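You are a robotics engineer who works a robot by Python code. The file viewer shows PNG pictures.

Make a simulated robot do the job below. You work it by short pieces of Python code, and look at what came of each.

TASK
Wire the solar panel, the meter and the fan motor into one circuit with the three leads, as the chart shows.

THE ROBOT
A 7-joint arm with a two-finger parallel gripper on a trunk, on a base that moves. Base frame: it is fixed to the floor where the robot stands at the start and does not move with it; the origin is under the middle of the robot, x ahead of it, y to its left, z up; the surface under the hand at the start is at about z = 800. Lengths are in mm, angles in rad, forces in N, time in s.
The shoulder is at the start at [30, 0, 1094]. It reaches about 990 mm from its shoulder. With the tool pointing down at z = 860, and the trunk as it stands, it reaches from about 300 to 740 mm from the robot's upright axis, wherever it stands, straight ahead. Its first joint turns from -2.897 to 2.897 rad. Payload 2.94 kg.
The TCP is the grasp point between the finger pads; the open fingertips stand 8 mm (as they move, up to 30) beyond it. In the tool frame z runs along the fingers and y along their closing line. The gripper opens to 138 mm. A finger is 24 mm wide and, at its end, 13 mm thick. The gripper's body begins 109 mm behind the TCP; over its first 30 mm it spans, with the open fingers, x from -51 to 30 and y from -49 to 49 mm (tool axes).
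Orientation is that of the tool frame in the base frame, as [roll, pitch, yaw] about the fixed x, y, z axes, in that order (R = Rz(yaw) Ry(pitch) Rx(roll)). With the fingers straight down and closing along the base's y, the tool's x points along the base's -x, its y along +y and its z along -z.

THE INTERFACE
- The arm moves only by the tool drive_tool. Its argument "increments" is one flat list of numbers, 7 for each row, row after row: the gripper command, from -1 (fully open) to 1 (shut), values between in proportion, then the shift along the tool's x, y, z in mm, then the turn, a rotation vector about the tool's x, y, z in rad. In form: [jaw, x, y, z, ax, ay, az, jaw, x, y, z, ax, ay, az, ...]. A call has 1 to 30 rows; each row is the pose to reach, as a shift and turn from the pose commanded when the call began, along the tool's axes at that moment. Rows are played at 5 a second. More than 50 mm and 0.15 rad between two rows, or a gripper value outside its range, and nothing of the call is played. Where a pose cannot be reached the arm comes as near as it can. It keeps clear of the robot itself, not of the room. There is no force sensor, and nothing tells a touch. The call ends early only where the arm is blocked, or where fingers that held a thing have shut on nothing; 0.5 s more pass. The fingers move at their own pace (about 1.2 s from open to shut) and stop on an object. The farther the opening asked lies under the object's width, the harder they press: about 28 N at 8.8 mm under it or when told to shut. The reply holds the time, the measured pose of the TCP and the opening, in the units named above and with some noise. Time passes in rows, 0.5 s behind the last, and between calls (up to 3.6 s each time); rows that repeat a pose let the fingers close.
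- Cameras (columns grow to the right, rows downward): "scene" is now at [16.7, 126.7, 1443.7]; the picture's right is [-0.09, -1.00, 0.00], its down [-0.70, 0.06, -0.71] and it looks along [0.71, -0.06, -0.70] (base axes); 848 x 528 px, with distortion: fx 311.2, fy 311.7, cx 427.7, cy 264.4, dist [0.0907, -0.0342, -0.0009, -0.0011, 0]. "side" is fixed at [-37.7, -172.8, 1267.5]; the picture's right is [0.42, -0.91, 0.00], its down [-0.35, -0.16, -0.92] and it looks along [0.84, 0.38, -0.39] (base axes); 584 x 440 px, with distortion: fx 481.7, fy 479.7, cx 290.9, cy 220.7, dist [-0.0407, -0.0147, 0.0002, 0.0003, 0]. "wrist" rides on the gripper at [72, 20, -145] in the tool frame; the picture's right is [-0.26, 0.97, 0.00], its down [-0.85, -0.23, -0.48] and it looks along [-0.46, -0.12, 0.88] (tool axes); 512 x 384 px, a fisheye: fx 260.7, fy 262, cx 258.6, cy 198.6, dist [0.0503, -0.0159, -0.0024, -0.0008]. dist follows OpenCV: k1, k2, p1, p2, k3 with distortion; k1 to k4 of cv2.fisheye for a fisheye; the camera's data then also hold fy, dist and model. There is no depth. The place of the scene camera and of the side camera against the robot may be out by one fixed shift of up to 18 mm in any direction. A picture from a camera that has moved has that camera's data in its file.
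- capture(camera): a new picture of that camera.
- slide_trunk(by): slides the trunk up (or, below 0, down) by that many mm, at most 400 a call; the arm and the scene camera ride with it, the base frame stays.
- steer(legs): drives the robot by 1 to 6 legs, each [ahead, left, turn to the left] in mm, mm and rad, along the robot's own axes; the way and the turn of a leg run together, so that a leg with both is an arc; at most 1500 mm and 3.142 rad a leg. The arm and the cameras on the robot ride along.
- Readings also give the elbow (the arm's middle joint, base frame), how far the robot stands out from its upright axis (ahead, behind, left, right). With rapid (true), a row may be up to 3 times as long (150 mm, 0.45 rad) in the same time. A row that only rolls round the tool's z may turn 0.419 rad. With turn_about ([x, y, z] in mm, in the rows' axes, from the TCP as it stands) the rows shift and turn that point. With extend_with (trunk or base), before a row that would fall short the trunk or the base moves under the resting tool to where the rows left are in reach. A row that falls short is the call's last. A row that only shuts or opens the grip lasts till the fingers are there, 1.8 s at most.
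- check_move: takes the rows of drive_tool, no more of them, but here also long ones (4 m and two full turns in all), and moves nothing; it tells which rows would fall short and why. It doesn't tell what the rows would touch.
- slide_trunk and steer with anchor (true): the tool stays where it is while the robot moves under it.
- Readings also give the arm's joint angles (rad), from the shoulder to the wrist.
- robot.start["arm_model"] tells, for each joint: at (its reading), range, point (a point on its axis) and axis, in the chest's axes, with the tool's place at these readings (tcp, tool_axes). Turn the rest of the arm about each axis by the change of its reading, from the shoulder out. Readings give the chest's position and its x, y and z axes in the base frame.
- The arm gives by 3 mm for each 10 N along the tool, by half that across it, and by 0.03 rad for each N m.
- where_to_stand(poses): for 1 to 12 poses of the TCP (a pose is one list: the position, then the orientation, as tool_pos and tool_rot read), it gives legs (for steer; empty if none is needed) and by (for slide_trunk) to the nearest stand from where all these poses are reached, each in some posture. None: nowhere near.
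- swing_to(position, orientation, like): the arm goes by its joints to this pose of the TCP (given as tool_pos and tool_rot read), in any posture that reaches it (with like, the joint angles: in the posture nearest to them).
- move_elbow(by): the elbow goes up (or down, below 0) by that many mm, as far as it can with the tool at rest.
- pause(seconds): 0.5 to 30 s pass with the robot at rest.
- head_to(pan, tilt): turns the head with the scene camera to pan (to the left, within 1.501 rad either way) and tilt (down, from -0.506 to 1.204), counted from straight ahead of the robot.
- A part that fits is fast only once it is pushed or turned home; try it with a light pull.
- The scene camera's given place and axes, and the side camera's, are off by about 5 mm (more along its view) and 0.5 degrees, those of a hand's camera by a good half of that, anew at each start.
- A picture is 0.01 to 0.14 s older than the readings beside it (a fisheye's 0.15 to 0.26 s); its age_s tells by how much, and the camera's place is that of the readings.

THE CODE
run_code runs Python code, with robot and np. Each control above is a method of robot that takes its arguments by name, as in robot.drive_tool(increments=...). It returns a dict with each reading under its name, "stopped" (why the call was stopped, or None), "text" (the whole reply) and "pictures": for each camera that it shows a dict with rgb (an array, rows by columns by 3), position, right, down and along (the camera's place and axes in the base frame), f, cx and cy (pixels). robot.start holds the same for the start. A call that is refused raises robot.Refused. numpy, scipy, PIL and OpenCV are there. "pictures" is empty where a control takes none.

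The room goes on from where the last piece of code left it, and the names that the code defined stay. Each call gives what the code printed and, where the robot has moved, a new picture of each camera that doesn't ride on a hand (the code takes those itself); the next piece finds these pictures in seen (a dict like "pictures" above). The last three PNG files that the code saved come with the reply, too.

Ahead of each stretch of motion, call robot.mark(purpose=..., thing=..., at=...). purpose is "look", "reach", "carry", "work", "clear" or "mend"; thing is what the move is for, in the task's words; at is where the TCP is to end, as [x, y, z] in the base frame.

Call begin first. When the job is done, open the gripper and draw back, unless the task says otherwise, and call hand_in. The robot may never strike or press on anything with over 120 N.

Request:
begin()

```text
The code runs in /workdir/runs/start0.
t: 0.0
tool_pos: [406.1, 155.0, 1159.7]
tool_rot: [-3.142, -0.001, -3.142]
opening: 138.1
joint angles: [-0.548, 0.061, -0.166, 1.665, 0.01, 1.417, 0.38]
elbow: [78.1, 21.6, 1450.3]
trunk travel left (down, up): [-314.0, 139.0]
robot x, y, heading: [0.3, -0.1, -0.003]
stands out: [457.0, 283.0, 283.0, 283.0]
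chest position: [0.1, -0.8, 1093.9]
chest axes: [[1.0, 0.0, 0.0], [0.0, 1.0, 0.0], [0.0, 0.0, 1.0]]
head pan, tilt: [-0.086, 0.777]
at 0 s; pictures: scene, side
```

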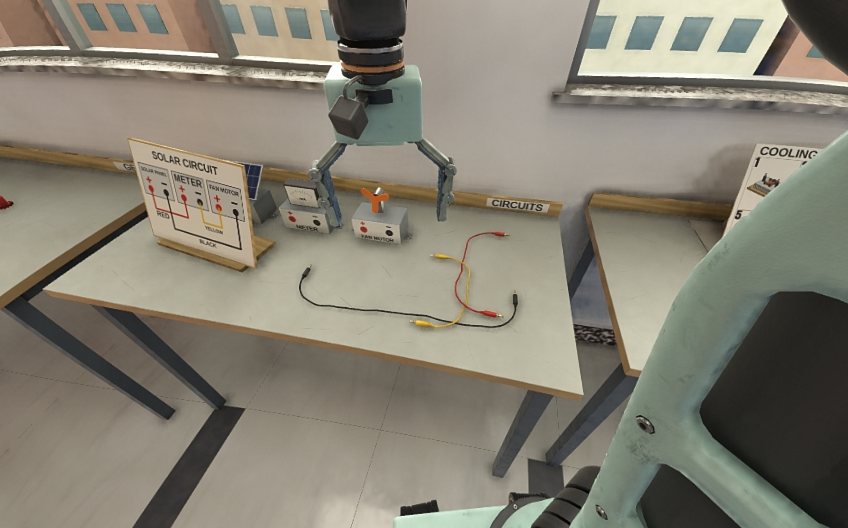

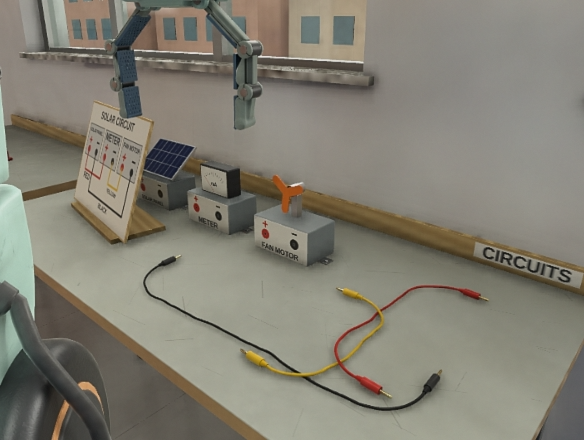

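```python
from PIL import Image
import cv2
print(robot.start.keys())
print(robot.start['arm_model'])
def save(im,name,crop=None,s=1):
    a=im
    if crop is not None:
        x0,y0,x1,y1=crop; a=a[y0:y1,x0:x1]
    a=cv2.resize(np.ascontiguousarray(a),None,fx=s,fy=s,interpolation=cv2.INTER_CUBIC)
    Image.fromarray(a).save(name)
P0={}
for c in ['scene','side','wrist']:
    r=robot.capture(camera=c); P0[c]=r['pictures'][c]
    print(c,{k:v for k,v in P0[c].items() if k!='rgb'})
print(r['text'])
save(P0['scene']['rgb'],'a.png',(110,120,430,290),4)
save(P0['side']['rgb'],'b.png',(60,90,360,280),4)
save(P0['wrist']['rgb'],'c.png',None,2)
```

```text
dict_keys(['stopped', 'text', 't', 'tool_pos', 'tool_rot', 'opening', 'joint angles', 'elbow', 'trunk travel left (down, up)', 'robot x, y, heading', 'stands out', 'chest position', 'chest axes', 'head pan, tilt', 'pictures', 'arm_model'])
{'at': [-0.54856, 0.06091, -0.16633, 1.66487, 0.0103, 1.41668, 0.38083], 'range': [[-2.86234, 2.86234], [-1.46608, 2.05949], [-2.56563, 2.56563], [0.03491, 2.56563], [-2.86234, 2.86234], [-2.00713, 2.00713], [-3.00197, 3.00197]], 'point': [[30.0, 0.0, -140.0], [30.0, 0.0, 0.0], [35.6, 3.4, 107.8], [80.4, 24.2, 357.3], [187.9, 67.6, 373.9], [406.2, 155.0, 337.3], [406.2, 155.0, 267.3]], 'axis': [[0.0, 0.0, -1.0], [-0.5214, 0.8533, 0.0], [0.052, 0.0317, 0.9981], [-0.3732, 0.9277, -0.0101], [0.9173, 0.3674, -0.1536], [-0.3718, 0.9283, 0.0001], [-0.0001, 0.0001, -1.0]], 'slides': [False, False, False, False, False, False, False], 'tcp': [406.2, 155.0, 65.3], 'tool_axes': [[-1.0, -0.0001, 0.0001], [-0.0001, 1.0, 0.0001], [-0.0001, 0.0001, -1.0]]}
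scene {'position': array([  16.7,  126.7, 1443.7]), 'right': array([-0.0851, -0.9964,  0.    ]), 'down': array([-0.6988,  0.0597, -0.7128]), 'along': array([ 0.7102, -0.0606, -0.7013]), 'f': 311.2, 'cx': 427.7, 'cy': 264.4, 'fy': 311.7, 'dist': array([ 0.0907, -0.0342, -0.0009, -0.0011,  0.    ]), 'model': 'radial', 'age_s': 0.031}
side {'position': array([ -37.7, -172.8, 1267.5]), 'right': array([ 0.4152, -0.9097,  0.    ]), 'down': array([-0.3521, -0.1607, -0.9221]), 'along': array([ 0.8388,  0.3828, -0.387 ]), 'f': 481.7, 'cx': 290.9, 'cy': 220.7, 'fy': 479.7, 'dist': array([-0.0407, -0.0147,  0.0002,  0.0003,  0.    ]), 'model': 'radial', 'age_s': 0.017}
wrist {'position': array([ 333.5,  174. , 1303.3]), 'right': array([0.2627, 0.9649, 0.0014]), 'down': array([ 0.8482, -0.2316,  0.4763]), 'along': array([ 0.4598, -0.124 , -0.8792]), 'f': 260.7, 'cx': 258.6, 'cy': 198.6, 'fy': 262.0, 'dist': array([ 0.0503, -0.0159, -0.0024, -0.0008]), 'model': 'fisheye', 'age_s': 0.184}
taken
at 0 s; pictures: a.png, b.png, c.png
```

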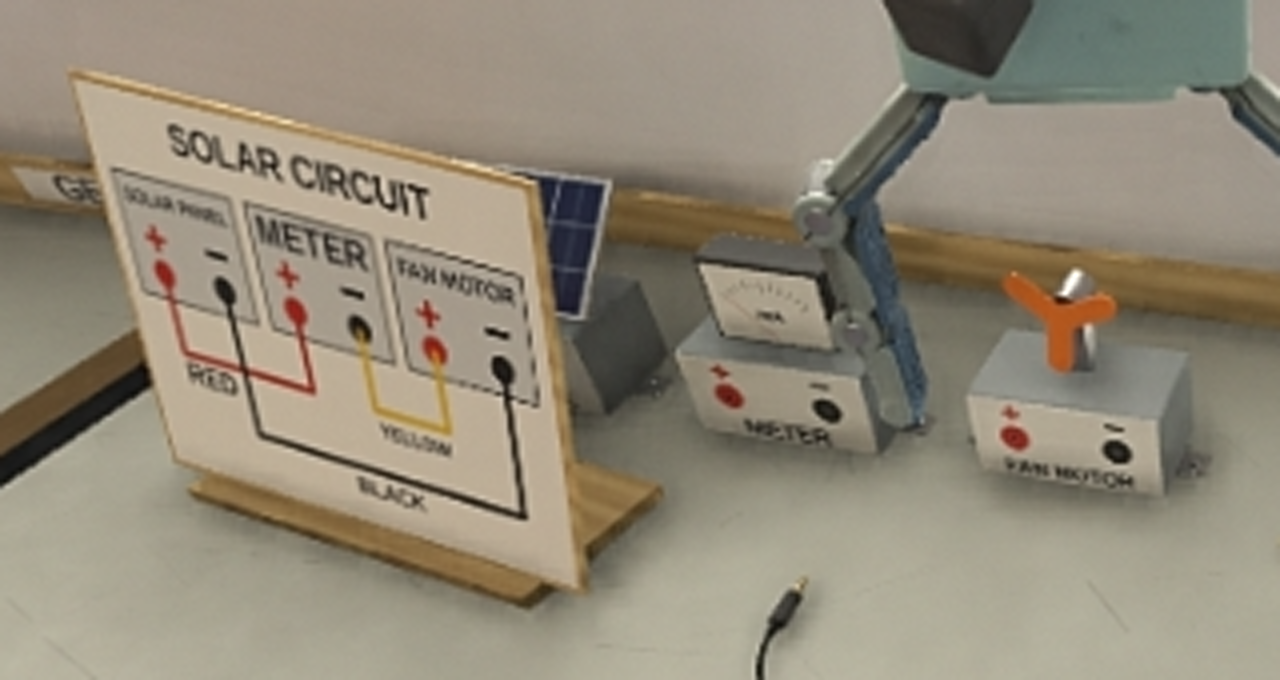

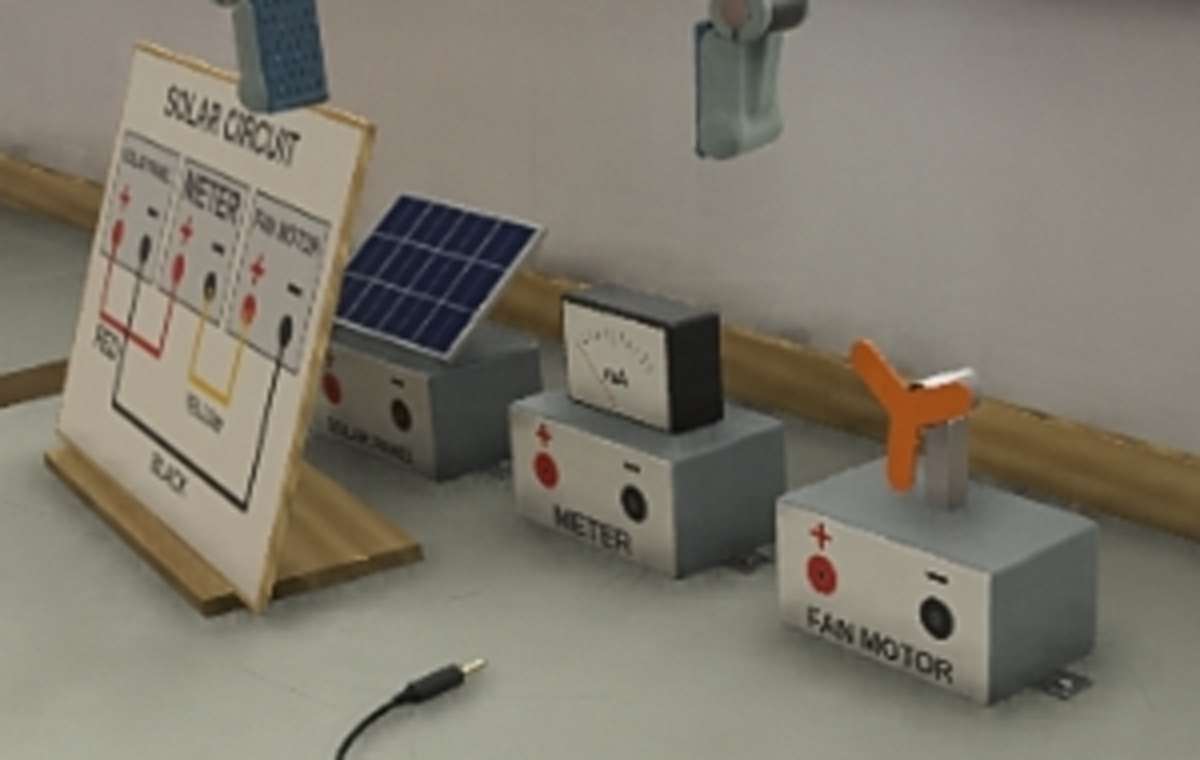

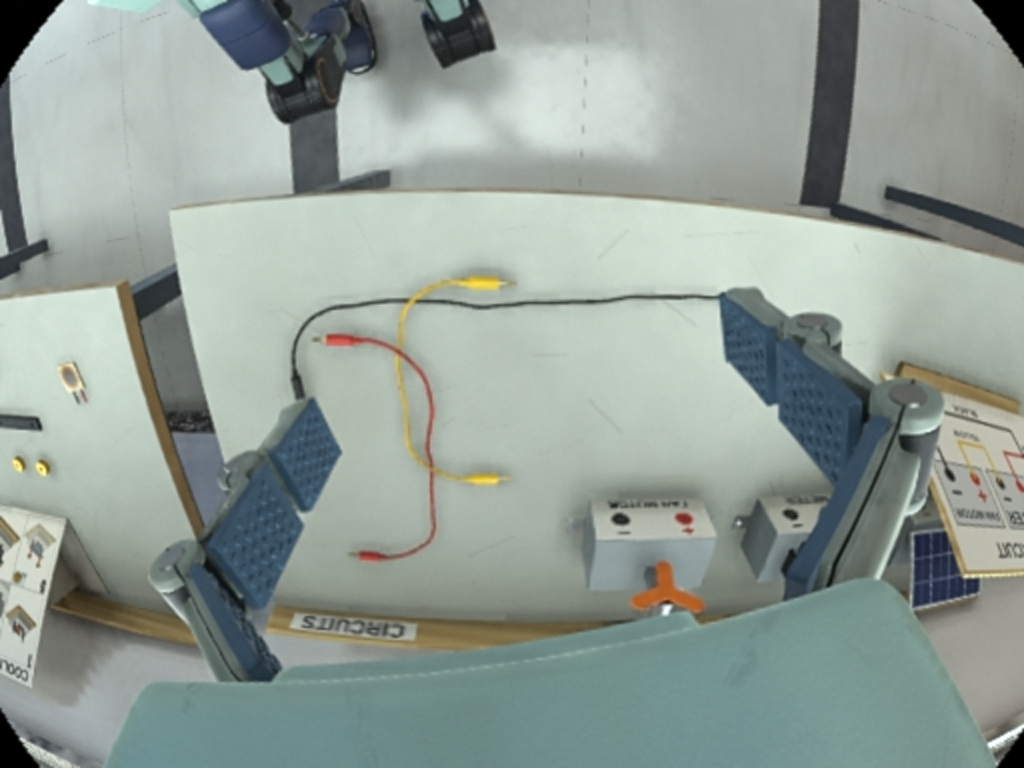

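```python
from scipy.spatial.transform import Rotation as Rot
from scipy.optimize import least_squares
np.set_printoptions(precision=3,suppress=True,linewidth=160)
def Kof(p): return np.array([[p['f'],0,p['cx']],[0,p.get('fy',p['f']),p['cy']],[0,0,1.]])
def Rof(p):
    R=np.array([p['right'],p['down'],p['along']],float).T
    u,s,vt=np.linalg.svd(R); return u@vt
def ray(p,uv):
    pt=np.array(uv,float).reshape(1,1,2)
    if p['model']=='fisheye': n=cv2.fisheye.undistortPoints(pt,Kof(p),np.array(p['dist'],float))
    else: n=cv2.undistortPointsIter(pt,Kof(p),np.array(p['dist'],float),None,None,(3,100,1e-9))
    d=Rof(p)@np.array([n[0,0,0],n[0,0,1],1.]); return np.array(p['position'],float),d/np.linalg.norm(d)
def proj(p,X):
    X=np.array(X,float).reshape(-1,3); c=(X-p['position'])@Rof(p)
    if p['model']=='fisheye':
        r=np.hypot(c[:,0],c[:,1]); th=np.arctan2(r,c[:,2]); k=p['dist']
        td=th*(1+k[0]*th**2+k[1]*th**4+k[2]*th**6+k[3]*th**8); s=td/np.maximum(r,1e-9)
        o=np.c_[p['f']*c[:,0]*s+p['cx'],p['fy']*c[:,1]*s+p['cy']]
    else: o=cv2.projectPoints(c.reshape(-1,1,3),np.zeros(3),np.zeros(3),Kof(p),np.array(p['dist'],float))[0].reshape(-1,2)
    return o if len(o)>1 else o[0]
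def onz(p,uv,z):
    o,d=ray(p,uv); return o+d*(z-o[2])/d[2]
def tri(obs):
    A=np.zeros((3,3));b=np.zeros(3);rs=[ray(p,uv) for p,uv in obs]
    for o,d in rs:
        M=np.eye(3)-np.outer(d,d);A+=M;b+=M@o
    X=np.linalg.solve(A,b)
    return X,[round(float(np.linalg.norm(np.cross(X-o,d))),1) for o,d in rs]
def zoom(p,name,crop,s,step=10,pts=None):
    im=p['rgb'] if isinstance(p,dict) else p
    x0,y0,x1,y1=[int(v) for v in crop]; x0=max(x0,0);y0=max(y0,0)
    a=cv2.resize(np.ascontiguousarray(im[y0:y1,x0:x1]),None,fx=s,fy=s,interpolation=cv2.INTER_CUBIC)
    a=np.clip(a,0,255).astype(np.uint8)
    for x in range((x0+step-1)//step*step,x1,step):
        X=int((x-x0+.5)*s); cv2.line(a,(X,0),(X,8),(255,0,255),1); cv2.putText(a,str(x),(X-12,20),0,0.38,(255,0,255),1)
        for y in range((y0+step-1)//step*step,y1,step):
            cv2.circle(a,(X,int((y-y0+.5)*s)),1,(0,255,255),-1)
    for y in range((y0+step-1)//step*step,y1,step):
        Y=int((y-y0+.5)*s); cv2.line(a,(0,Y),(8,Y),(255,0,255),1); cv2.putText(a,str(y),(10,Y+4),0,0.38,(255,0,255),1)
    if pts is not None:
        for u,v in np.array(pts).reshape(-1,2):
            cv2.drawMarker(a,(int((u-x0+.5)*s),int((v-y0+.5)*s)),(0,255,0),cv2.MARKER_CROSS,9,1)
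    if name: Image.fromarray(a).save(name)
    return a
def avg(cam,n=8):
    ps=[robot.capture(camera=cam)['pictures'][cam] for i in range(n)]
    p=dict(ps[-1]); p['rgb']=np.mean([q['rgb'].astype(np.float32) for q in ps],0)
    for k in ['position','right','down','along']: p[k]=np.mean([q[k] for q in ps],0)
    return p
A0={c:avg(c,8) for c in ['scene','side','wrist']}
zoom(A0['scene'],'a.png',(400,220,540,340),8)
zoom(A0['side'],'b.png',(225,270,505,425),5,20)
zoom(A0['wrist'],'c.png',(130,125,275,290),7)
```

```text
at 0 s; pictures: a.png, b.png, c.png
```

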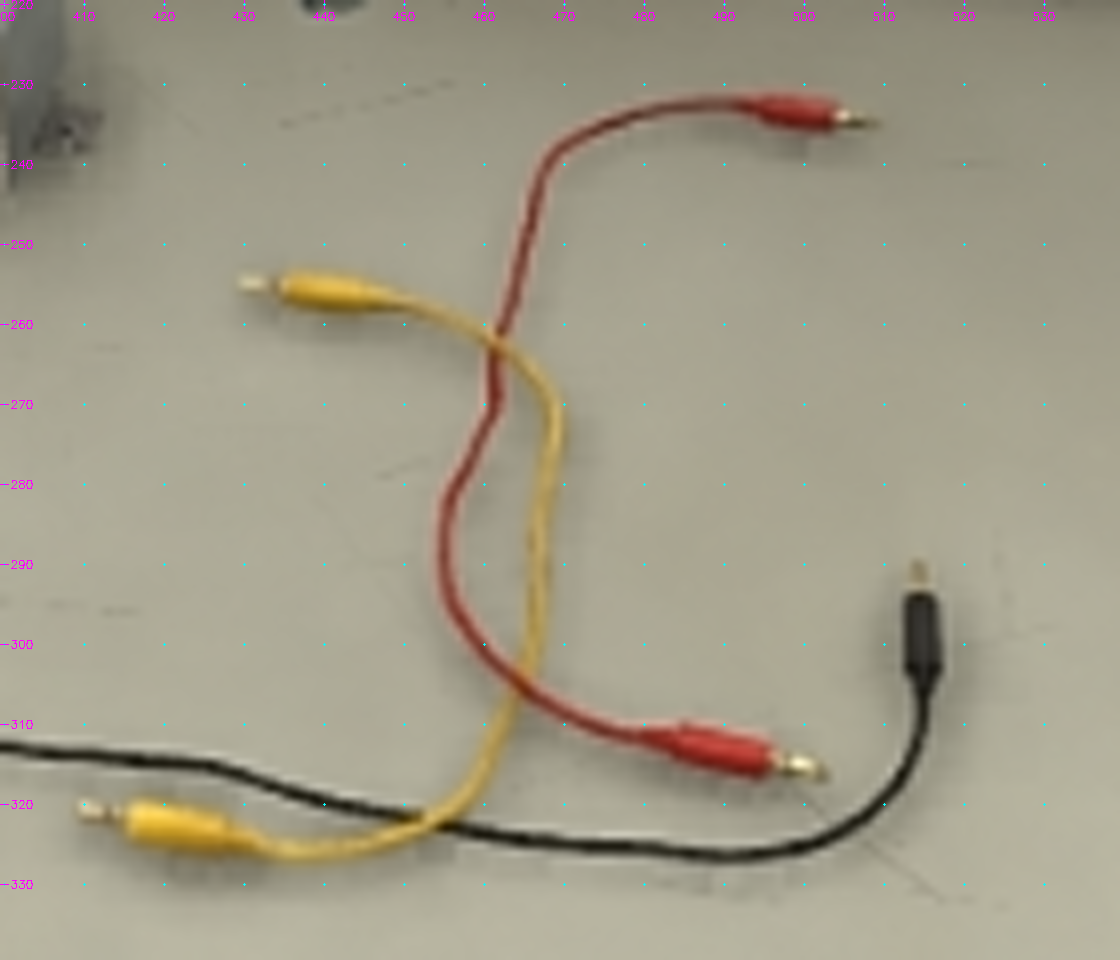

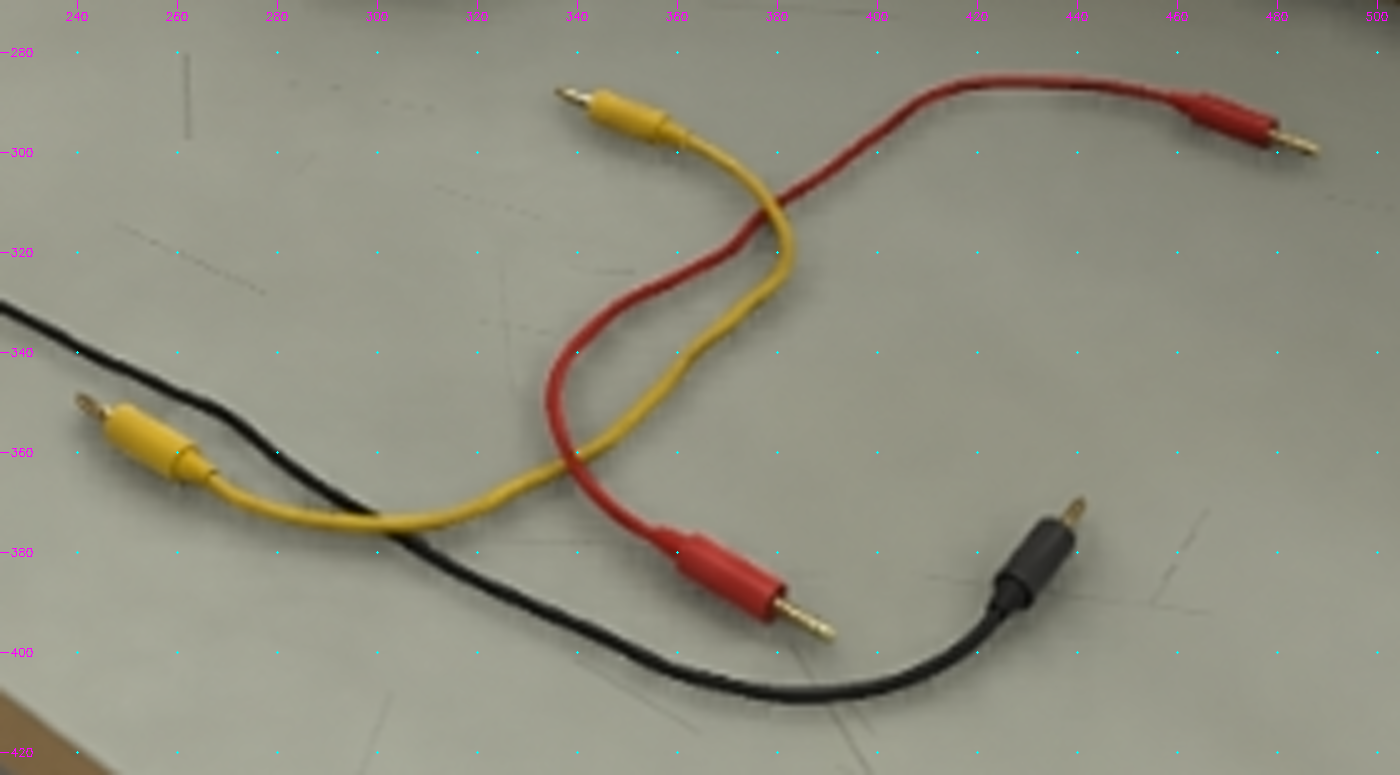

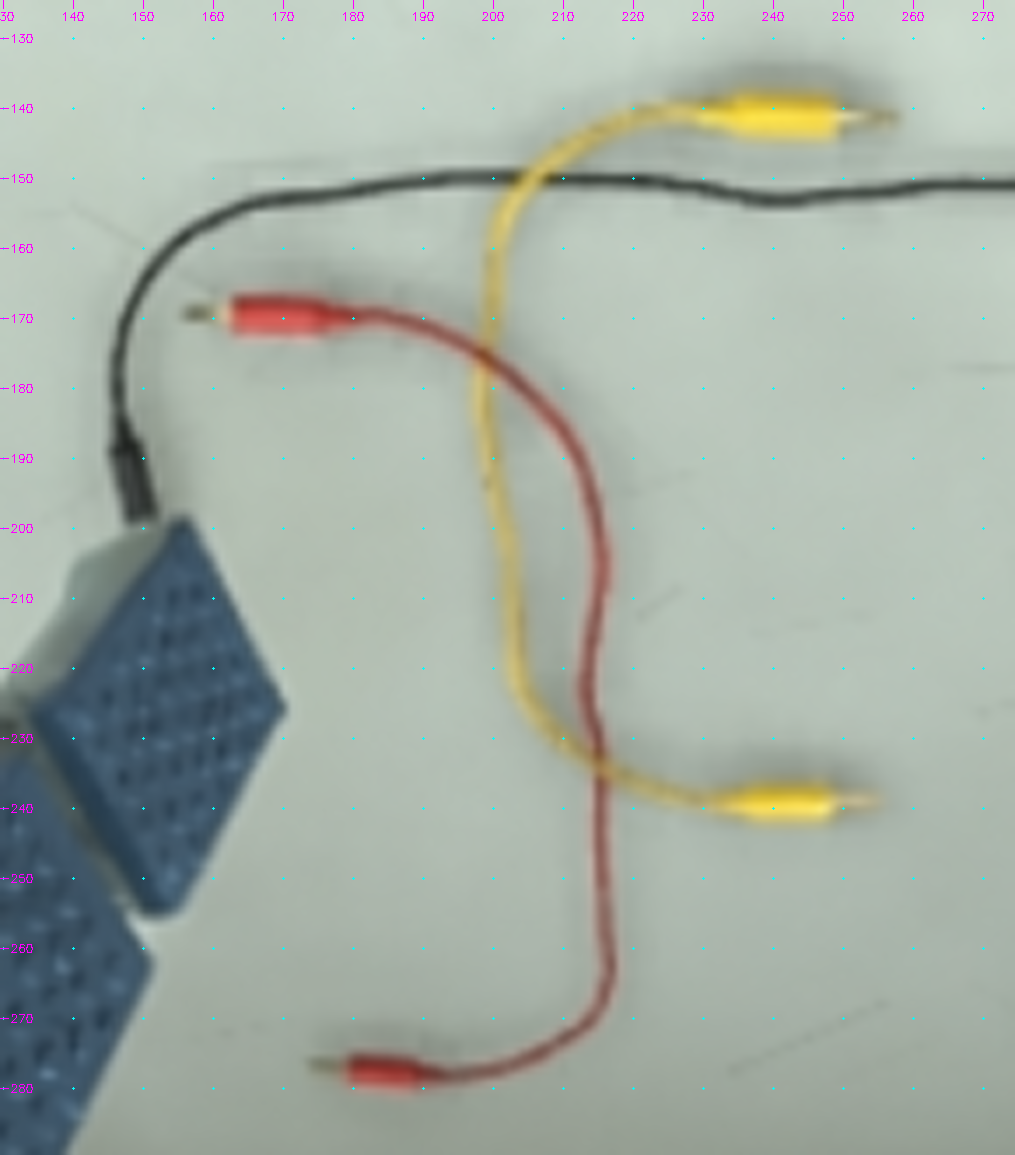

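```python
zoom(A0['scene'],'a.png',(235,160,420,290),7)
zoom(A0['side'],'b.png',(110,130,345,280),6)
zoom(A0['wrist'],'c.png',(275,170,512,320),6)
```

```text
at 0 s; pictures: a.png, b.png, c.png
```

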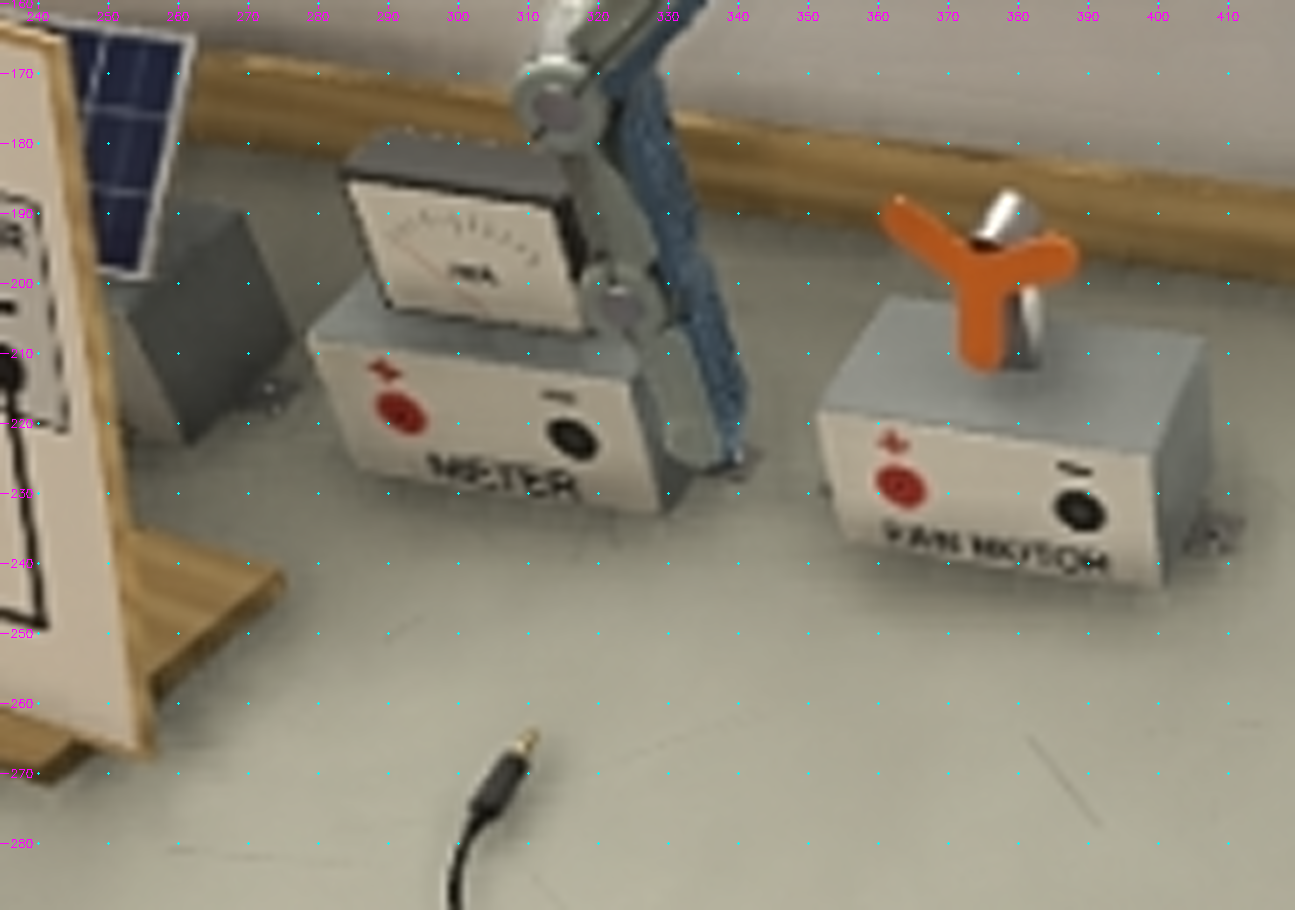

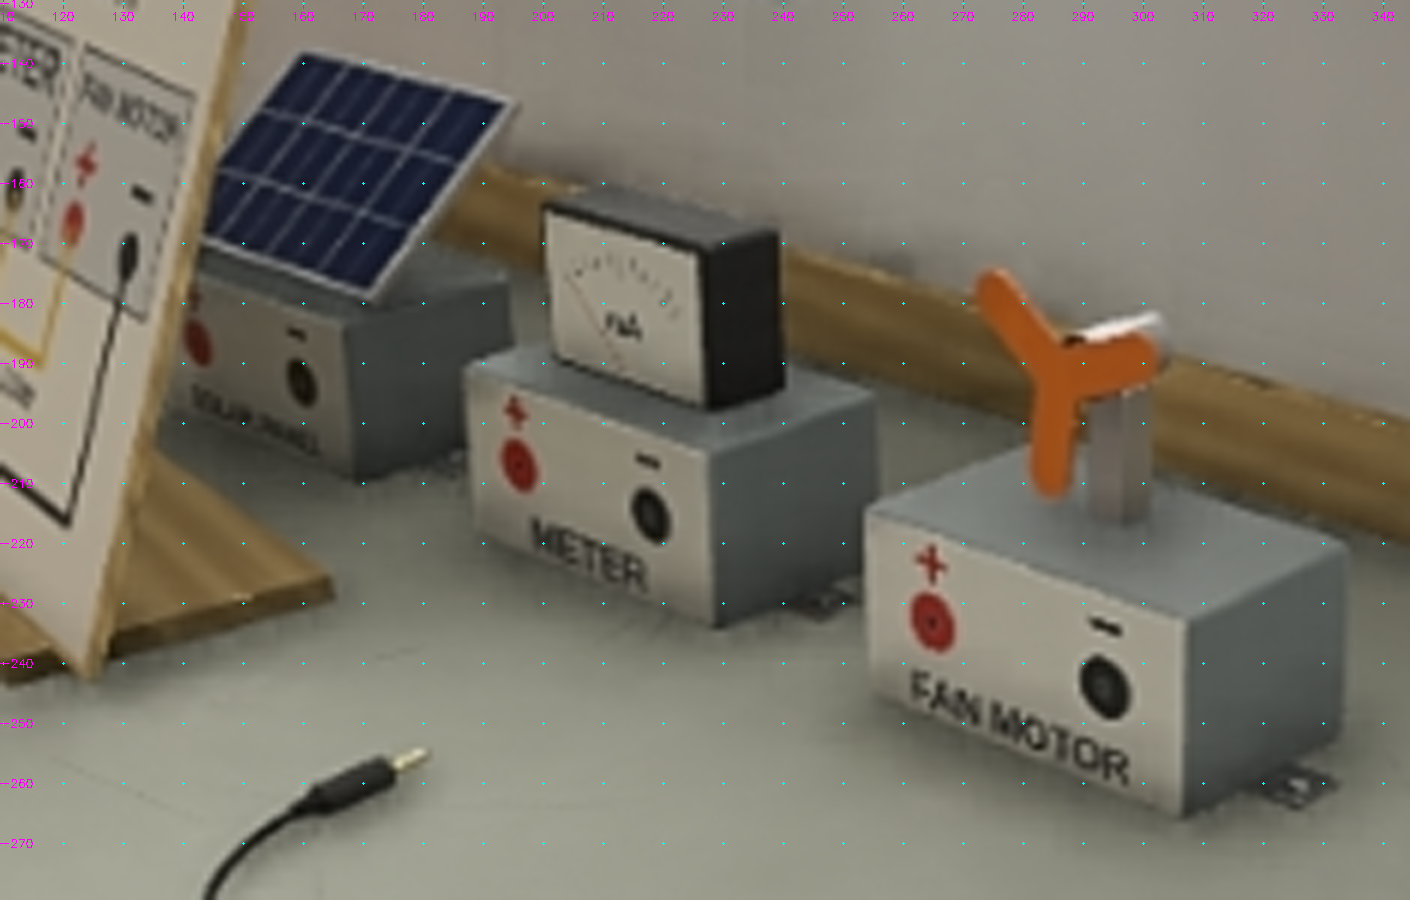

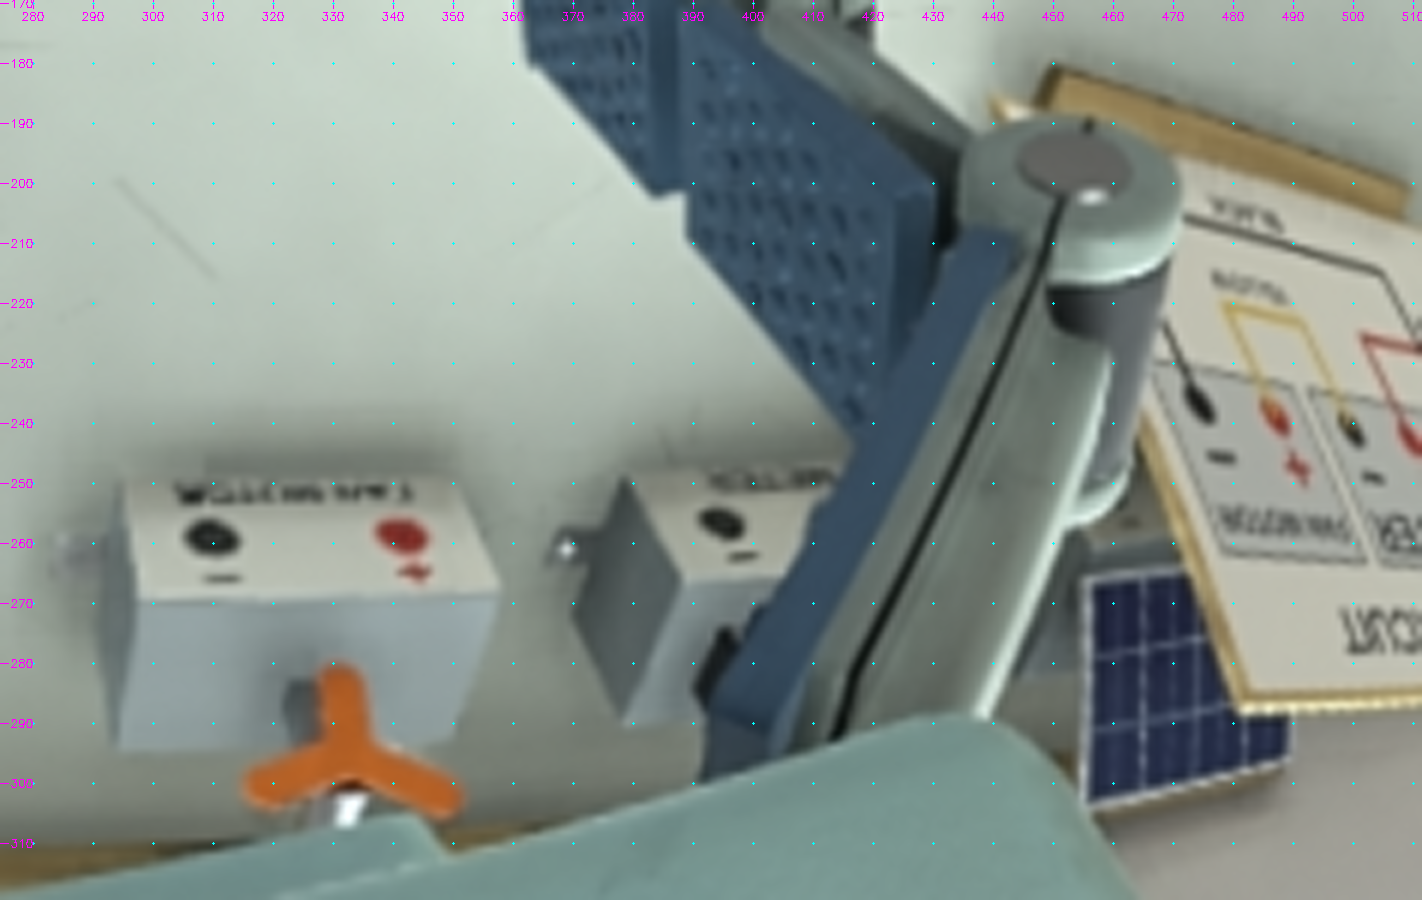

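```python
def Z(x0,y0,s): return lambda X,Y:(x0+X/s-.5,y0+Y/s-.5)
sc1,si1,w1=Z(400,220,8),Z(225,270,5),Z(130,125,7)
sc2,si2,w2=Z(235,160,7),Z(110,130,6),Z(275,170,6)
O={
'Yn_tip':dict(scene=sc1(78,808),side=si1(78,396),wrist=w1(899,118)),
'Yn_f':dict(scene=sc1(126,818),side=si1(113,420),wrist=w1(838,116)),
'Yf_tip':dict(scene=sc1(237,282),side=si1(556,91),wrist=w1(880,800)),
'Yf_f':dict(scene=sc1(280,287),side=si1(593,103),wrist=w1(833,801)),
'Rn_tip':dict(scene=sc1(829,772),side=si1(835,636),wrist=w1(183,314)),
'Rn_f':dict(scene=sc1(772,761),side=si1(777,602),wrist=w1(231,315)),
'Rf_tip':dict(scene=sc1(879,123),side=si1(1319,151),wrist=w1(309,1064)),
'Rf_f':dict(scene=sc1(836,117),side=si1(1271,134),wrist=w1(347,1068)),
'Kr_tip':dict(scene=sc1(918,560),side=si1(1082,498)),
'Kr_f':dict(scene=sc1(920,598),side=si1(1062,527),wrist=w1(142,518)),
'x1':dict(scene=sc1(497,343),side=si1(773,207),wrist=w1(602,768)),
'x2':dict(scene=sc1(521,686),side=si1(571,461),wrist=w1(485,357)),
'x3':dict(scene=sc1(430,821),side=si1(385,525),wrist=w1(529,178)),
'F+':dict(scene=sc2(901,486),side=si2(933,622),wrist=w2(402,536)),
'F-':dict(scene=sc2(1080,511),side=si2(1105,687),wrist=w2(212,538)),
'M+':dict(scene=sc2(401,414),side=si2(519,465)),
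'M-':dict(scene=sc2(573,439),side=si2(651,515),wrist=w2(722,523)),
'F_tl':dict(scene=sc2(817,408),side=si2(866,510),wrist=w2(500,590)),
'F_tr':dict(scene=sc2(1150,454),side=si2(1187,621),wrist=w2(135,599)),
'F_br':dict(scene=sc2(1163,587),side=si2(1184,818),wrist=w2(123,480)),
'F_btr':dict(scene=sc2(1205,340),side=si2(1348,546),wrist=w2(118,750)),
'M_tl':dict(scene=sc2(306,335),side=si2(465,368)),
'M_tr':dict(scene=sc2(628,379),side=si2(710,453),wrist=w2(683,582)),
'M_br':dict(scene=sc2(664,514),side=si2(717,628),wrist=w2(626,475)),
'S_br':dict(scene=sc2(190,444),side=si2(357,481)),
'S_btr':dict(scene=sc2(242,208),side=si2(506,278)),
'P_tr':dict(scene=sc2(196,35),side=si2(519,100),wrist=w2(1083,808)),
'P_br':dict(scene=sc2(148,280),side=si2(371,299),wrist=w2(1081,575)),
'Kl_tip':dict(scene=sc2(534,732),side=si2(428,753)),
'Kl_f':dict(scene=sc2(518,759),side=si2(390,768)),
'C_br':dict(scene=sc2(146,755),side=si2(92,680),wrist=w2(990,98)),
'CB_bk':dict(scene=sc2(286,571),side=si2(331,579)),
}
for k,o in O.items():
    print(k,*tri([(A0[c],uv) for c,uv in o.items()]))
def adj(p,x):
    q=dict(p);R=Rot.from_rotvec(x[3:6]).as_matrix()@Rof(p)
    q['position']=p['position']+x[:3];q['right'],q['down'],q['along']=R.T;return q
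names=list(O);cams=['scene','side','wrist']
X0=np.array([tri([(A0[c],uv) for c,uv in O[k].items()])[0] for k in names])
def res(x):
    C={c:adj(A0[c],x[6*i:6*i+6]) for i,c in enumerate(cams)};X=x[18:].reshape(-1,3);r=[]
    for k,P in zip(names,X):
        for c,uv in O[k].items(): r+=list((proj(C[c],P)-uv)/0.4)
    r+=list(x[0:3]/10)+list(x[3:6]/.008)+list(x[6:9]/10)+list(x[9:12]/.008)+list(x[12:15]/2.5)+list(x[15:18]/.004)
    return np.array(r)
s=least_squares(res,np.r_[np.zeros(18),X0.ravel()],x_scale='jac')
print(s.cost,s.x[:18].reshape(3,6))
C0={c:adj(A0[c],s.x[6*i:6*i+6]) for i,c in enumerate(cams)};camx0=s.x[:18].reshape(3,6).copy()
W=dict(zip(names,s.x[18:].reshape(-1,3)))
for k in W: print(k,W[k])
```

```text
Yn_tip [465.534 136.483 814.098] [3.1, 3.4, 2.7]
Yn_f [460.303 121.369 814.311] [2.3, 3.6, 2.9]
Yf_tip [689.25   67.826 816.32 ] [3.6, 1.7, 2.0]
Yf_f [685.122  52.441 816.907] [3.5, 1.4, 2.2]
Rn_tip [464.392 -92.622 808.333] [6.5, 3.1, 4.0]
Rn_f [468.322 -75.826 810.701] [6.1, 3.2, 3.7]
Rf_tip [ 766.168 -191.102  810.556] [6.9, 1.8, 5.8]
Rf_f [ 769.405 -174.599  812.144] [6.8, 1.8, 5.3]
Kr_tip [ 530.191 -142.609  823.771] [1.9, 1.9]
Kr_f [ 526.829 -139.029  810.861] [6.3, 2.0, 5.5]
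x1 [657.474 -22.538 808.968] [5.1, 1.8, 3.5]
x2 [504.633  -4.798 808.009] [5.2, 2.9, 3.2]
x3 [453.498  30.93  812.316] [4.0, 3.9, 3.2]
F+ [775.848 257.107 855.446] [3.4, 1.9, 1.5]
F- [754.539 181.999 854.162] [3.5, 1.6, 2.0]
M+ [848.514 479.932 853.174] [2.6, 2.6]
M- [815.517 397.18  857.587] [4.4, 2.2, 3.2]
F_tl [784.045 286.911 890.193] [4.8, 2.4, 2.5]
F_tr [745.404 149.474 888.238] [4.2, 1.6, 2.7]
F_br [749.909 150.857 813.673] [4.2, 1.5, 3.0]
F_btr [831.549 125.713 884.767] [4.7, 0.7, 4.1]
M_tl [862.55  512.508 885.706] [3.2, 3.2]
M_tr [808.258 365.219 890.792] [5.8, 2.3, 3.8]
M_br [811.496 367.817 817.891] [4.0, 2.4, 2.4]
S_br [882.819 590.567 816.313] [3.0, 3.0]
S_btr [964.12  563.532 888.397] [3.5, 3.5]
P_tr [957.087 547.027 970.269] [8.1, 1.0, 7.2]
P_br [875.785 568.164 902.542] [7.4, 2.1, 6.9]
Kl_tip [677.69  402.815 817.933] [1.6, 1.6]
Kl_f [660.51  405.554 819.676] [1.8, 1.8]
C_br [665.643 538.013 824.382] [6.2, 3.7, 7.3]
CB_bk [777.637 520.675 824.256] [3.1, 3.1]
24.08157267318393 [[  5.012   0.059 -17.023  -0.003   0.      0.005]
 [  2.501  -9.937 -17.848  -0.001  -0.004   0.003]
 [ -0.47    0.617   2.179   0.      0.003  -0.003]]
Yn_tip [473.143 134.383 791.812]
Yn_f [467.379 118.717 792.445]
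Yf_tip [704.417  64.709 792.405]
Yf_f [699.733  48.865 793.586]
Rn_tip [468.572 -98.467 792.263]
Rn_f [472.825 -81.559 794.105]
Rf_tip [ 776.024 -197.549  793.658]
Rf_f [ 779.724 -180.898  794.71 ]
Kr_tip [ 549.633 -149.496  794.127]
Kr_f [ 532.38  -145.753  795.061]
x1 [668.991 -27.601 787.93 ]
x2 [511.387  -9.774 788.649]
x3 [458.992  26.424 792.883]
F+ [800.472 261.672 827.042]
F- [776.393 183.234 827.328]
M+ [864.541 485.288 828.786]
M- [843.603 408.212 827.66 ]
F_tl [810.773 293.428 861.59 ]
F_tr [766.442 149.323 862.782]
F_br [769.998 150.826 786.967]
F_btr [854.787 125.208 860.172]
M_tl [878.024 518.27  861.952]
M_tr [836.944 375.418 861.458]
M_br [838.19  377.033 787.345]
S_br [897.439 596.688 791.996]
S_btr [980.187 570.008 865.095]
P_tr [990.725 564.631 944.633]
P_br [905.834 586.226 874.386]
Kl_tip [692.656 406.856 792.126]
Kl_f [675.078 409.589 793.844]
C_br [684.346 551.851 795.648]
CB_bk [791.825 526.055 799.409]
at 0 s; pictures: none, as the robot has not moved
```

```python
zoom(A0['scene'],'a.png',(115,125,290,280),7)
zoom(A0['side'],'b.png',(60,90,200,250),7)
# top view of table
def topview(p,z,xr=(250,1150),yr=(-350,1150),s=1.0):
    xs=np.arange(xr[1],xr[0],-1/s);ys=np.arange(yr[1],yr[0],-1/s)
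    Xg,Yg=np.meshgrid(xs,ys,indexing='ij');uv=proj(p,np.c_[Xg.ravel(),Yg.ravel(),np.full(Xg.size,z)]).reshape(*Xg.shape,2).astype(np.float32)
    a=np.clip(cv2.remap(p['rgb'],uv[...,0],uv[...,1],cv2.INTER_CUBIC),0,255).astype(np.uint8)
    for x in range(-1000,2000,100):
        if xr[0]<x<xr[1]:
            cv2.putText(a,str(x),(2,int((xr[1]-x)*s)),0,.4,(255,0,255),1)
            for y in range(-1000,2000,100): cv2.circle(a,(int((yr[1]-y)*s),int((xr[1]-x)*s)),1,(0,0,255),-1)
    for y in range(-1000,2000,100): cv2.putText(a,str(y),(int((yr[1]-y)*s)-10,12),0,.4,(255,0,255),1)
    return a
Image.fromarray(topview(C0['scene'],789)).save('c.png')
```

```text
at 0 s; pictures: a.png, b.png, c.png
```

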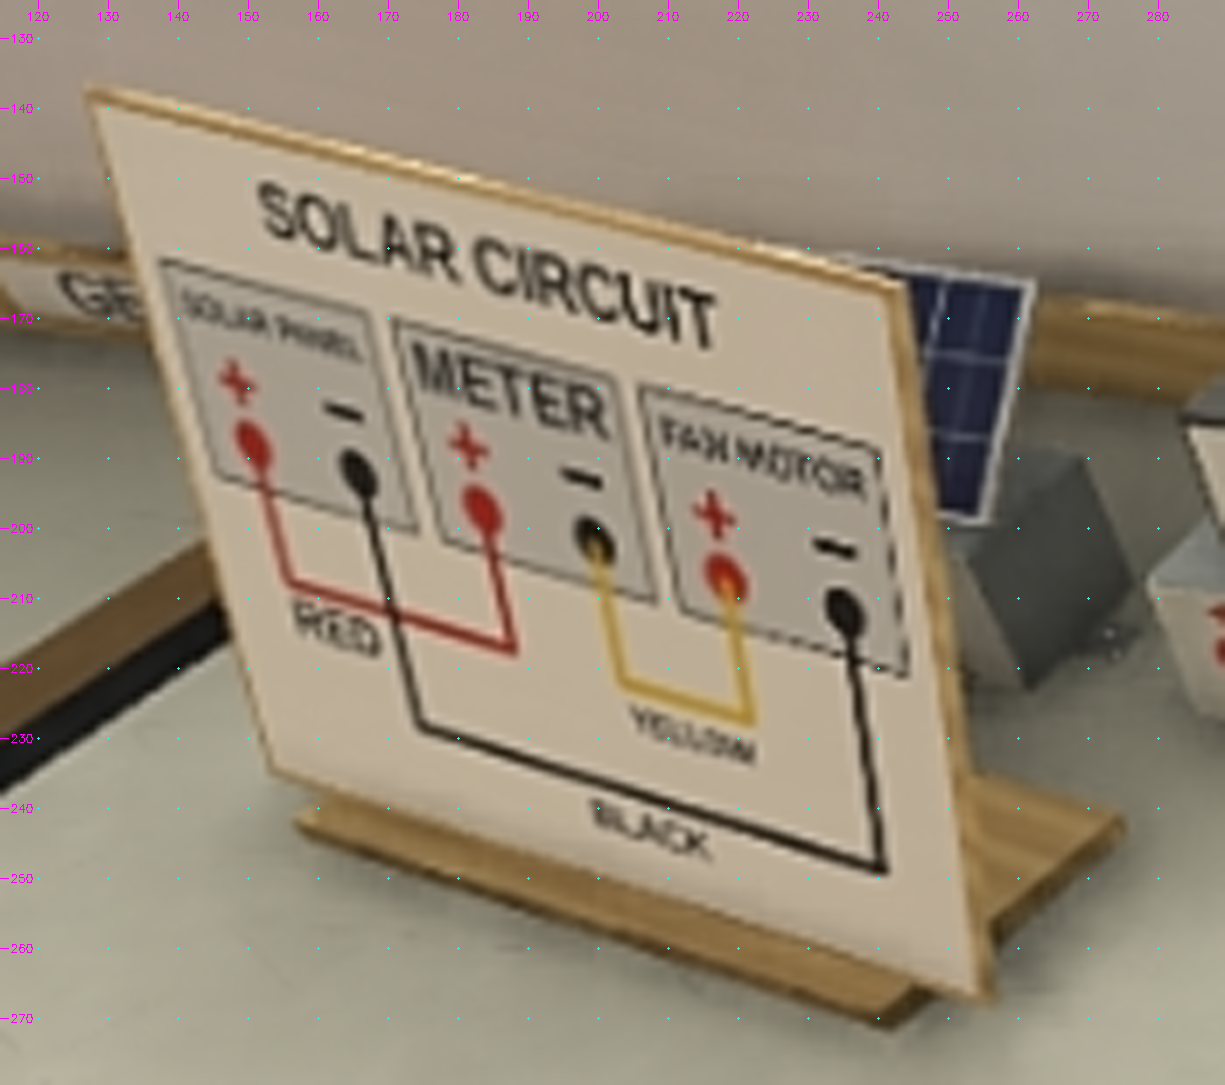

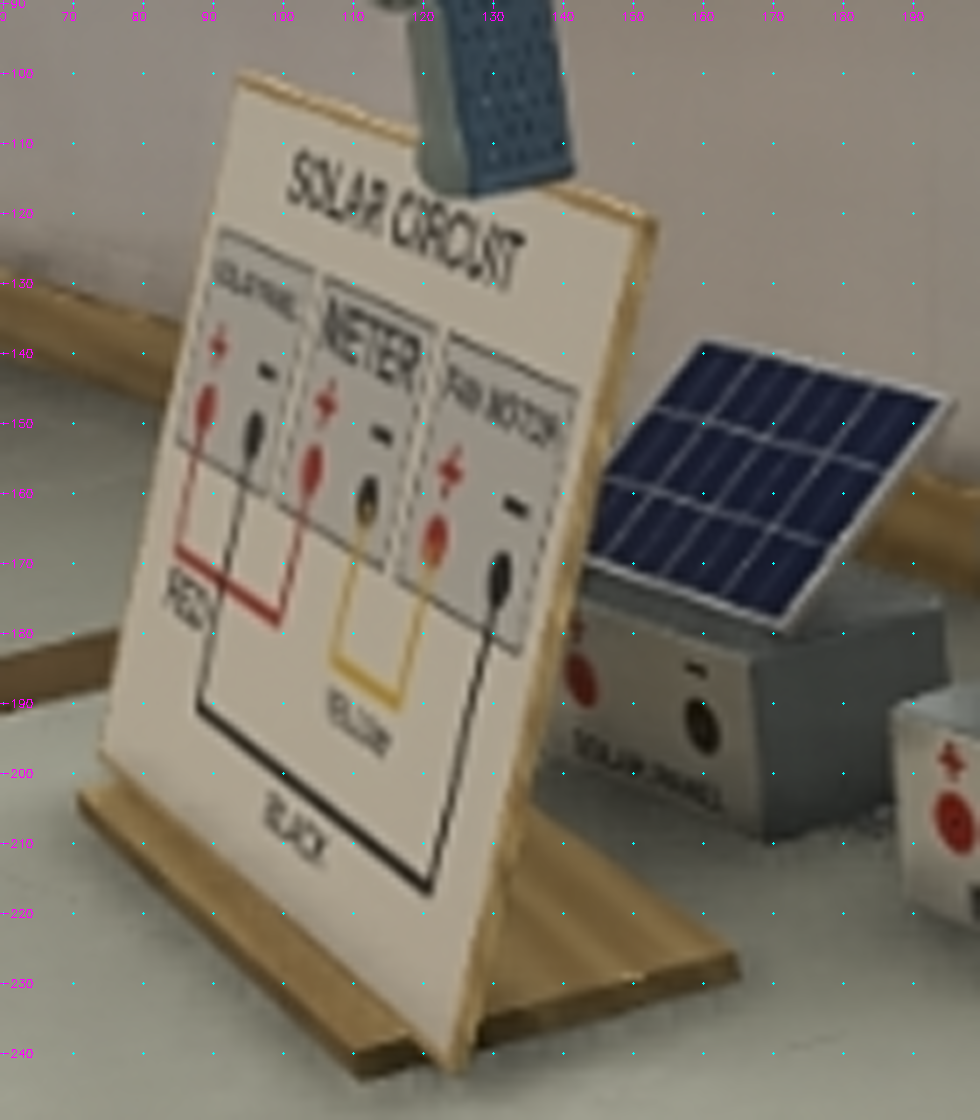

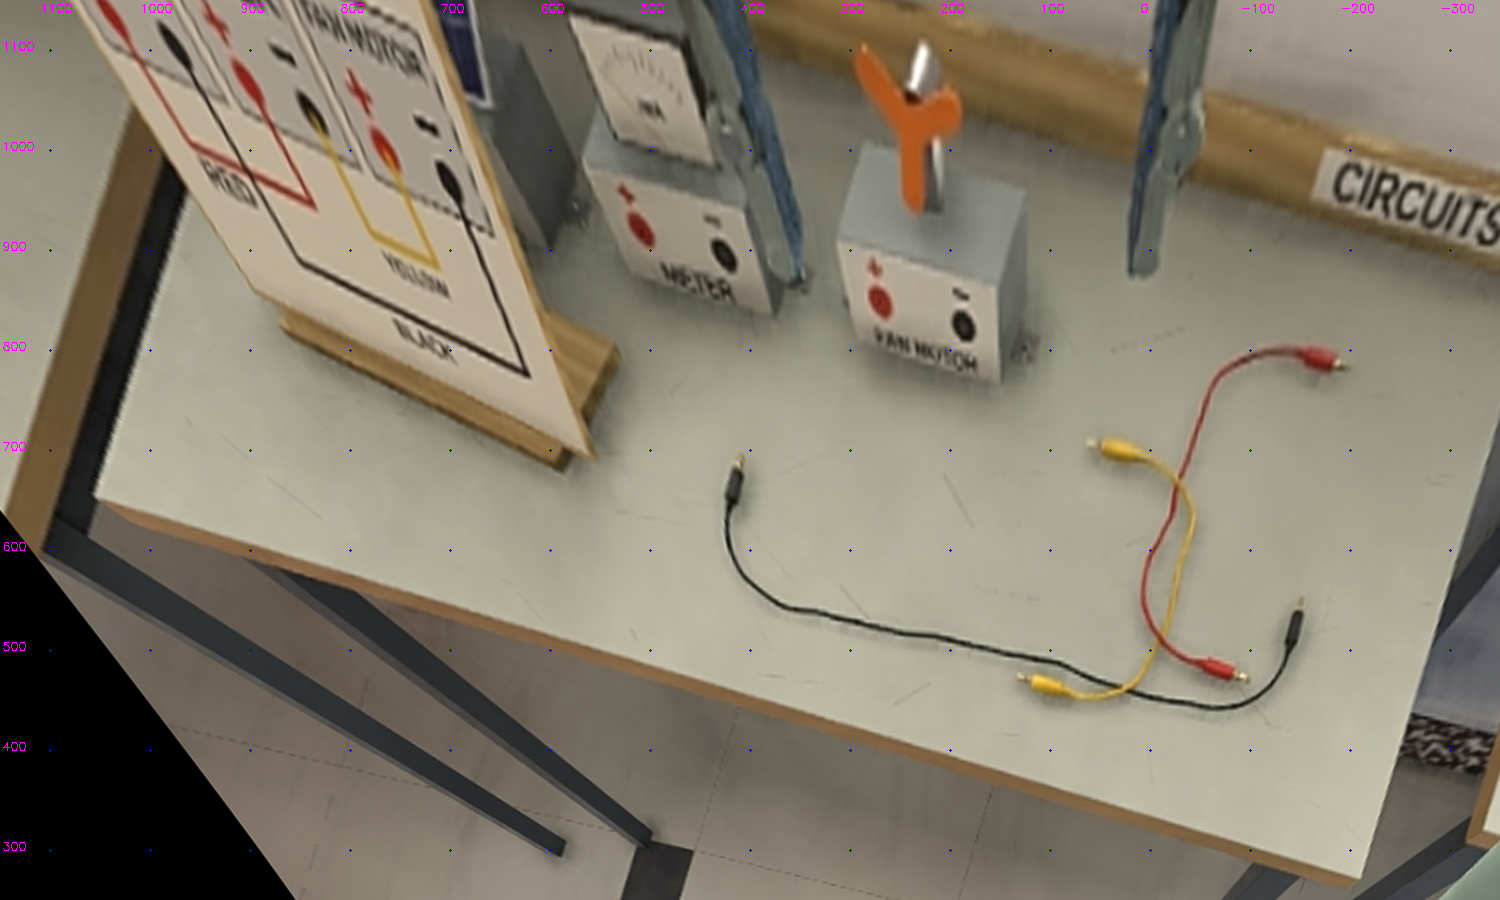

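```python
sc3,si3=Z(115,125,7),Z(60,90,7)
O2={'C_tl':dict(scene=sc3(86,92),side=si3(237,76)),
'C_tr':dict(scene=sc3(893,292),side=si3(640,222),wrist=w2(1240,706)),
'C_bl':dict(scene=sc3(269,768),side=si3(98,753)),
'CB_fl':dict(scene=sc3(294,822),side=si3(78,794)),
'CB_fr':dict(scene=sc3(888,1015),side=si3(357,1056)),
'c1':dict(scene=sc3(253,445),side=si3(206,410)),
'c2':dict(scene=sc3(845,612),side=si3(500,577),wrist=w2(1200,405)),
'c3':dict(scene=sc3(882,870),side=si3(428,891)),
}
for k,o in O2.items():
    W[k],e=tri([(C0[c],uv) for c,uv in o.items()]);print(k,W[k],e)
W['S-']=onz(C0['side'],si2(302,382),828);W['S+']=onz(C0['side'],si2(198,343),828)
th=np.arctan2(-(W['M+']-W['F-'])[0],(W['M+']-W['F-'])[1]);print(np.degrees(th))
U=np.array([np.cos(th),np.sin(th),0]);V=np.array([-U[1],U[0],0]);Zv=np.array([0,0,1.])
def uvz(P): return np.array([P@U,P@V,P[2]])
for k in W: print(k,W[k],uvz(W[k]))
print(uvz(np.array([652,1055,789])),uvz(np.array([272,-208,789])))
```

```text
C_tl [ 921.462  836.125 1057.731] [0.1, 0.1]
C_tr [ 764.736  508.204 1054.96 ] [1.1, 2.0, 2.8]
C_bl [845.696 884.236 800.875] [0.5, 0.5]
CB_fl [812.103 859.442 798.393] [0.1, 0.1]
CB_fr [675.785 584.634 799.008] [0.5, 0.5]
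c1 [869.804 821.991 940.703] [0.2, 0.2]
c2 [744.585 564.953 940.986] [0.9, 0.3, 0.7]
c3 [711.471 580.737 843.212] [0.2, 0.2]
-16.268772373175054
Yn_tip [473.143 134.383 791.812] [416.552 261.55  791.812]
Yn_f [467.379 118.717 792.445] [415.406 244.897 792.445]
Yf_tip [704.417  64.709 792.405] [658.083 259.456 792.405]
Yf_f [699.733  48.865 793.586] [658.025 242.934 793.586]
Rn_tip [468.572 -98.467 792.263] [477.395  36.743 792.263]
Rn_f [472.825 -81.559 794.105] [476.74   54.165 794.105]
Rf_tip [ 776.024 -197.549  793.658] [800.293  27.759 793.658]
Rf_f [ 779.724 -180.898  794.71 ] [799.18  44.78 794.71]
Kr_tip [ 549.633 -149.496  794.127] [569.505  10.466 794.127]
Kr_f [ 532.38  -145.753  795.061] [551.894   9.226 795.061]
x1 [668.991 -27.601 787.93 ] [649.936 160.918 787.93 ]
x2 [511.387  -9.774 788.649] [493.648 133.879 788.649]
x3 [458.992  26.424 792.883] [433.211 153.949 792.883]
F+ [800.472 261.672 827.042] [695.113 475.441 827.042]
F- [776.393 183.234 827.328] [693.973 393.398 827.328]
M+ [864.541 485.288 828.786] [693.973 708.052 828.786]
M- [843.603 408.212 827.66 ] [695.465 628.196 827.66 ]
F_tl [810.773 293.428 861.59 ] [696.106 508.812 861.59 ]
F_tr [766.442 149.323 862.782] [693.92  358.058 862.782]
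F_br [769.998 150.826 786.967] [696.913 360.496 786.967]
F_btr [854.787 125.208 860.172] [785.484 359.657 860.172]
M_tl [878.024 518.27  861.952] [697.677 743.49  861.952]
M_tr [836.944 375.418 861.458] [698.261 594.85  861.458]
M_br [838.19  377.033 787.345] [699.004 596.75  787.345]
S_br [897.439 596.688 791.996] [694.346 824.207 791.996]
S_btr [980.187 570.008 865.095] [781.255 821.777 865.095]
P_tr [990.725 564.631 944.633] [792.877 819.567 944.633]
P_br [905.834 586.226 874.386] [705.336 816.516 874.386]
Kl_tip [692.656 406.856 792.126] [550.943 584.608 792.126]
Kl_f [675.078 409.589 793.844] [533.303 582.307 793.844]
C_br [684.346 551.851 795.648] [502.346 721.469 795.648]
CB_bk [791.825 526.055 799.409] [612.748 726.815 799.409]
C_tl [ 921.462  836.125 1057.731] [ 650.33  1060.787 1057.731]
C_tr [ 764.736  508.204 1054.96 ] [ 591.744  702.091 1054.96 ]
C_bl [845.696 884.236 800.875] [ 564.12  1085.746  800.875]
CB_fl [812.103 859.442 798.393] [ 538.817 1052.534  798.393]
CB_fr [675.785 584.634 799.008] [484.943 750.541 799.008]
c1 [869.804 821.991 940.703] [ 604.7   1032.746  940.703]
c2 [744.585 564.953 940.986] [556.503 750.922 940.986]
c3 [711.471 580.737 843.212] [520.293 756.797 843.212]
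S- [911.528 633.618 828.   ] [697.525 863.605 828.   ]
S+ [934.825 712.282 828.   ] [697.852 945.646 828.   ]
[ 330.341 1195.409  789.   ] [ 319.378 -123.472  789.   ]
at 0 s; pictures: none, as the robot has not moved
```

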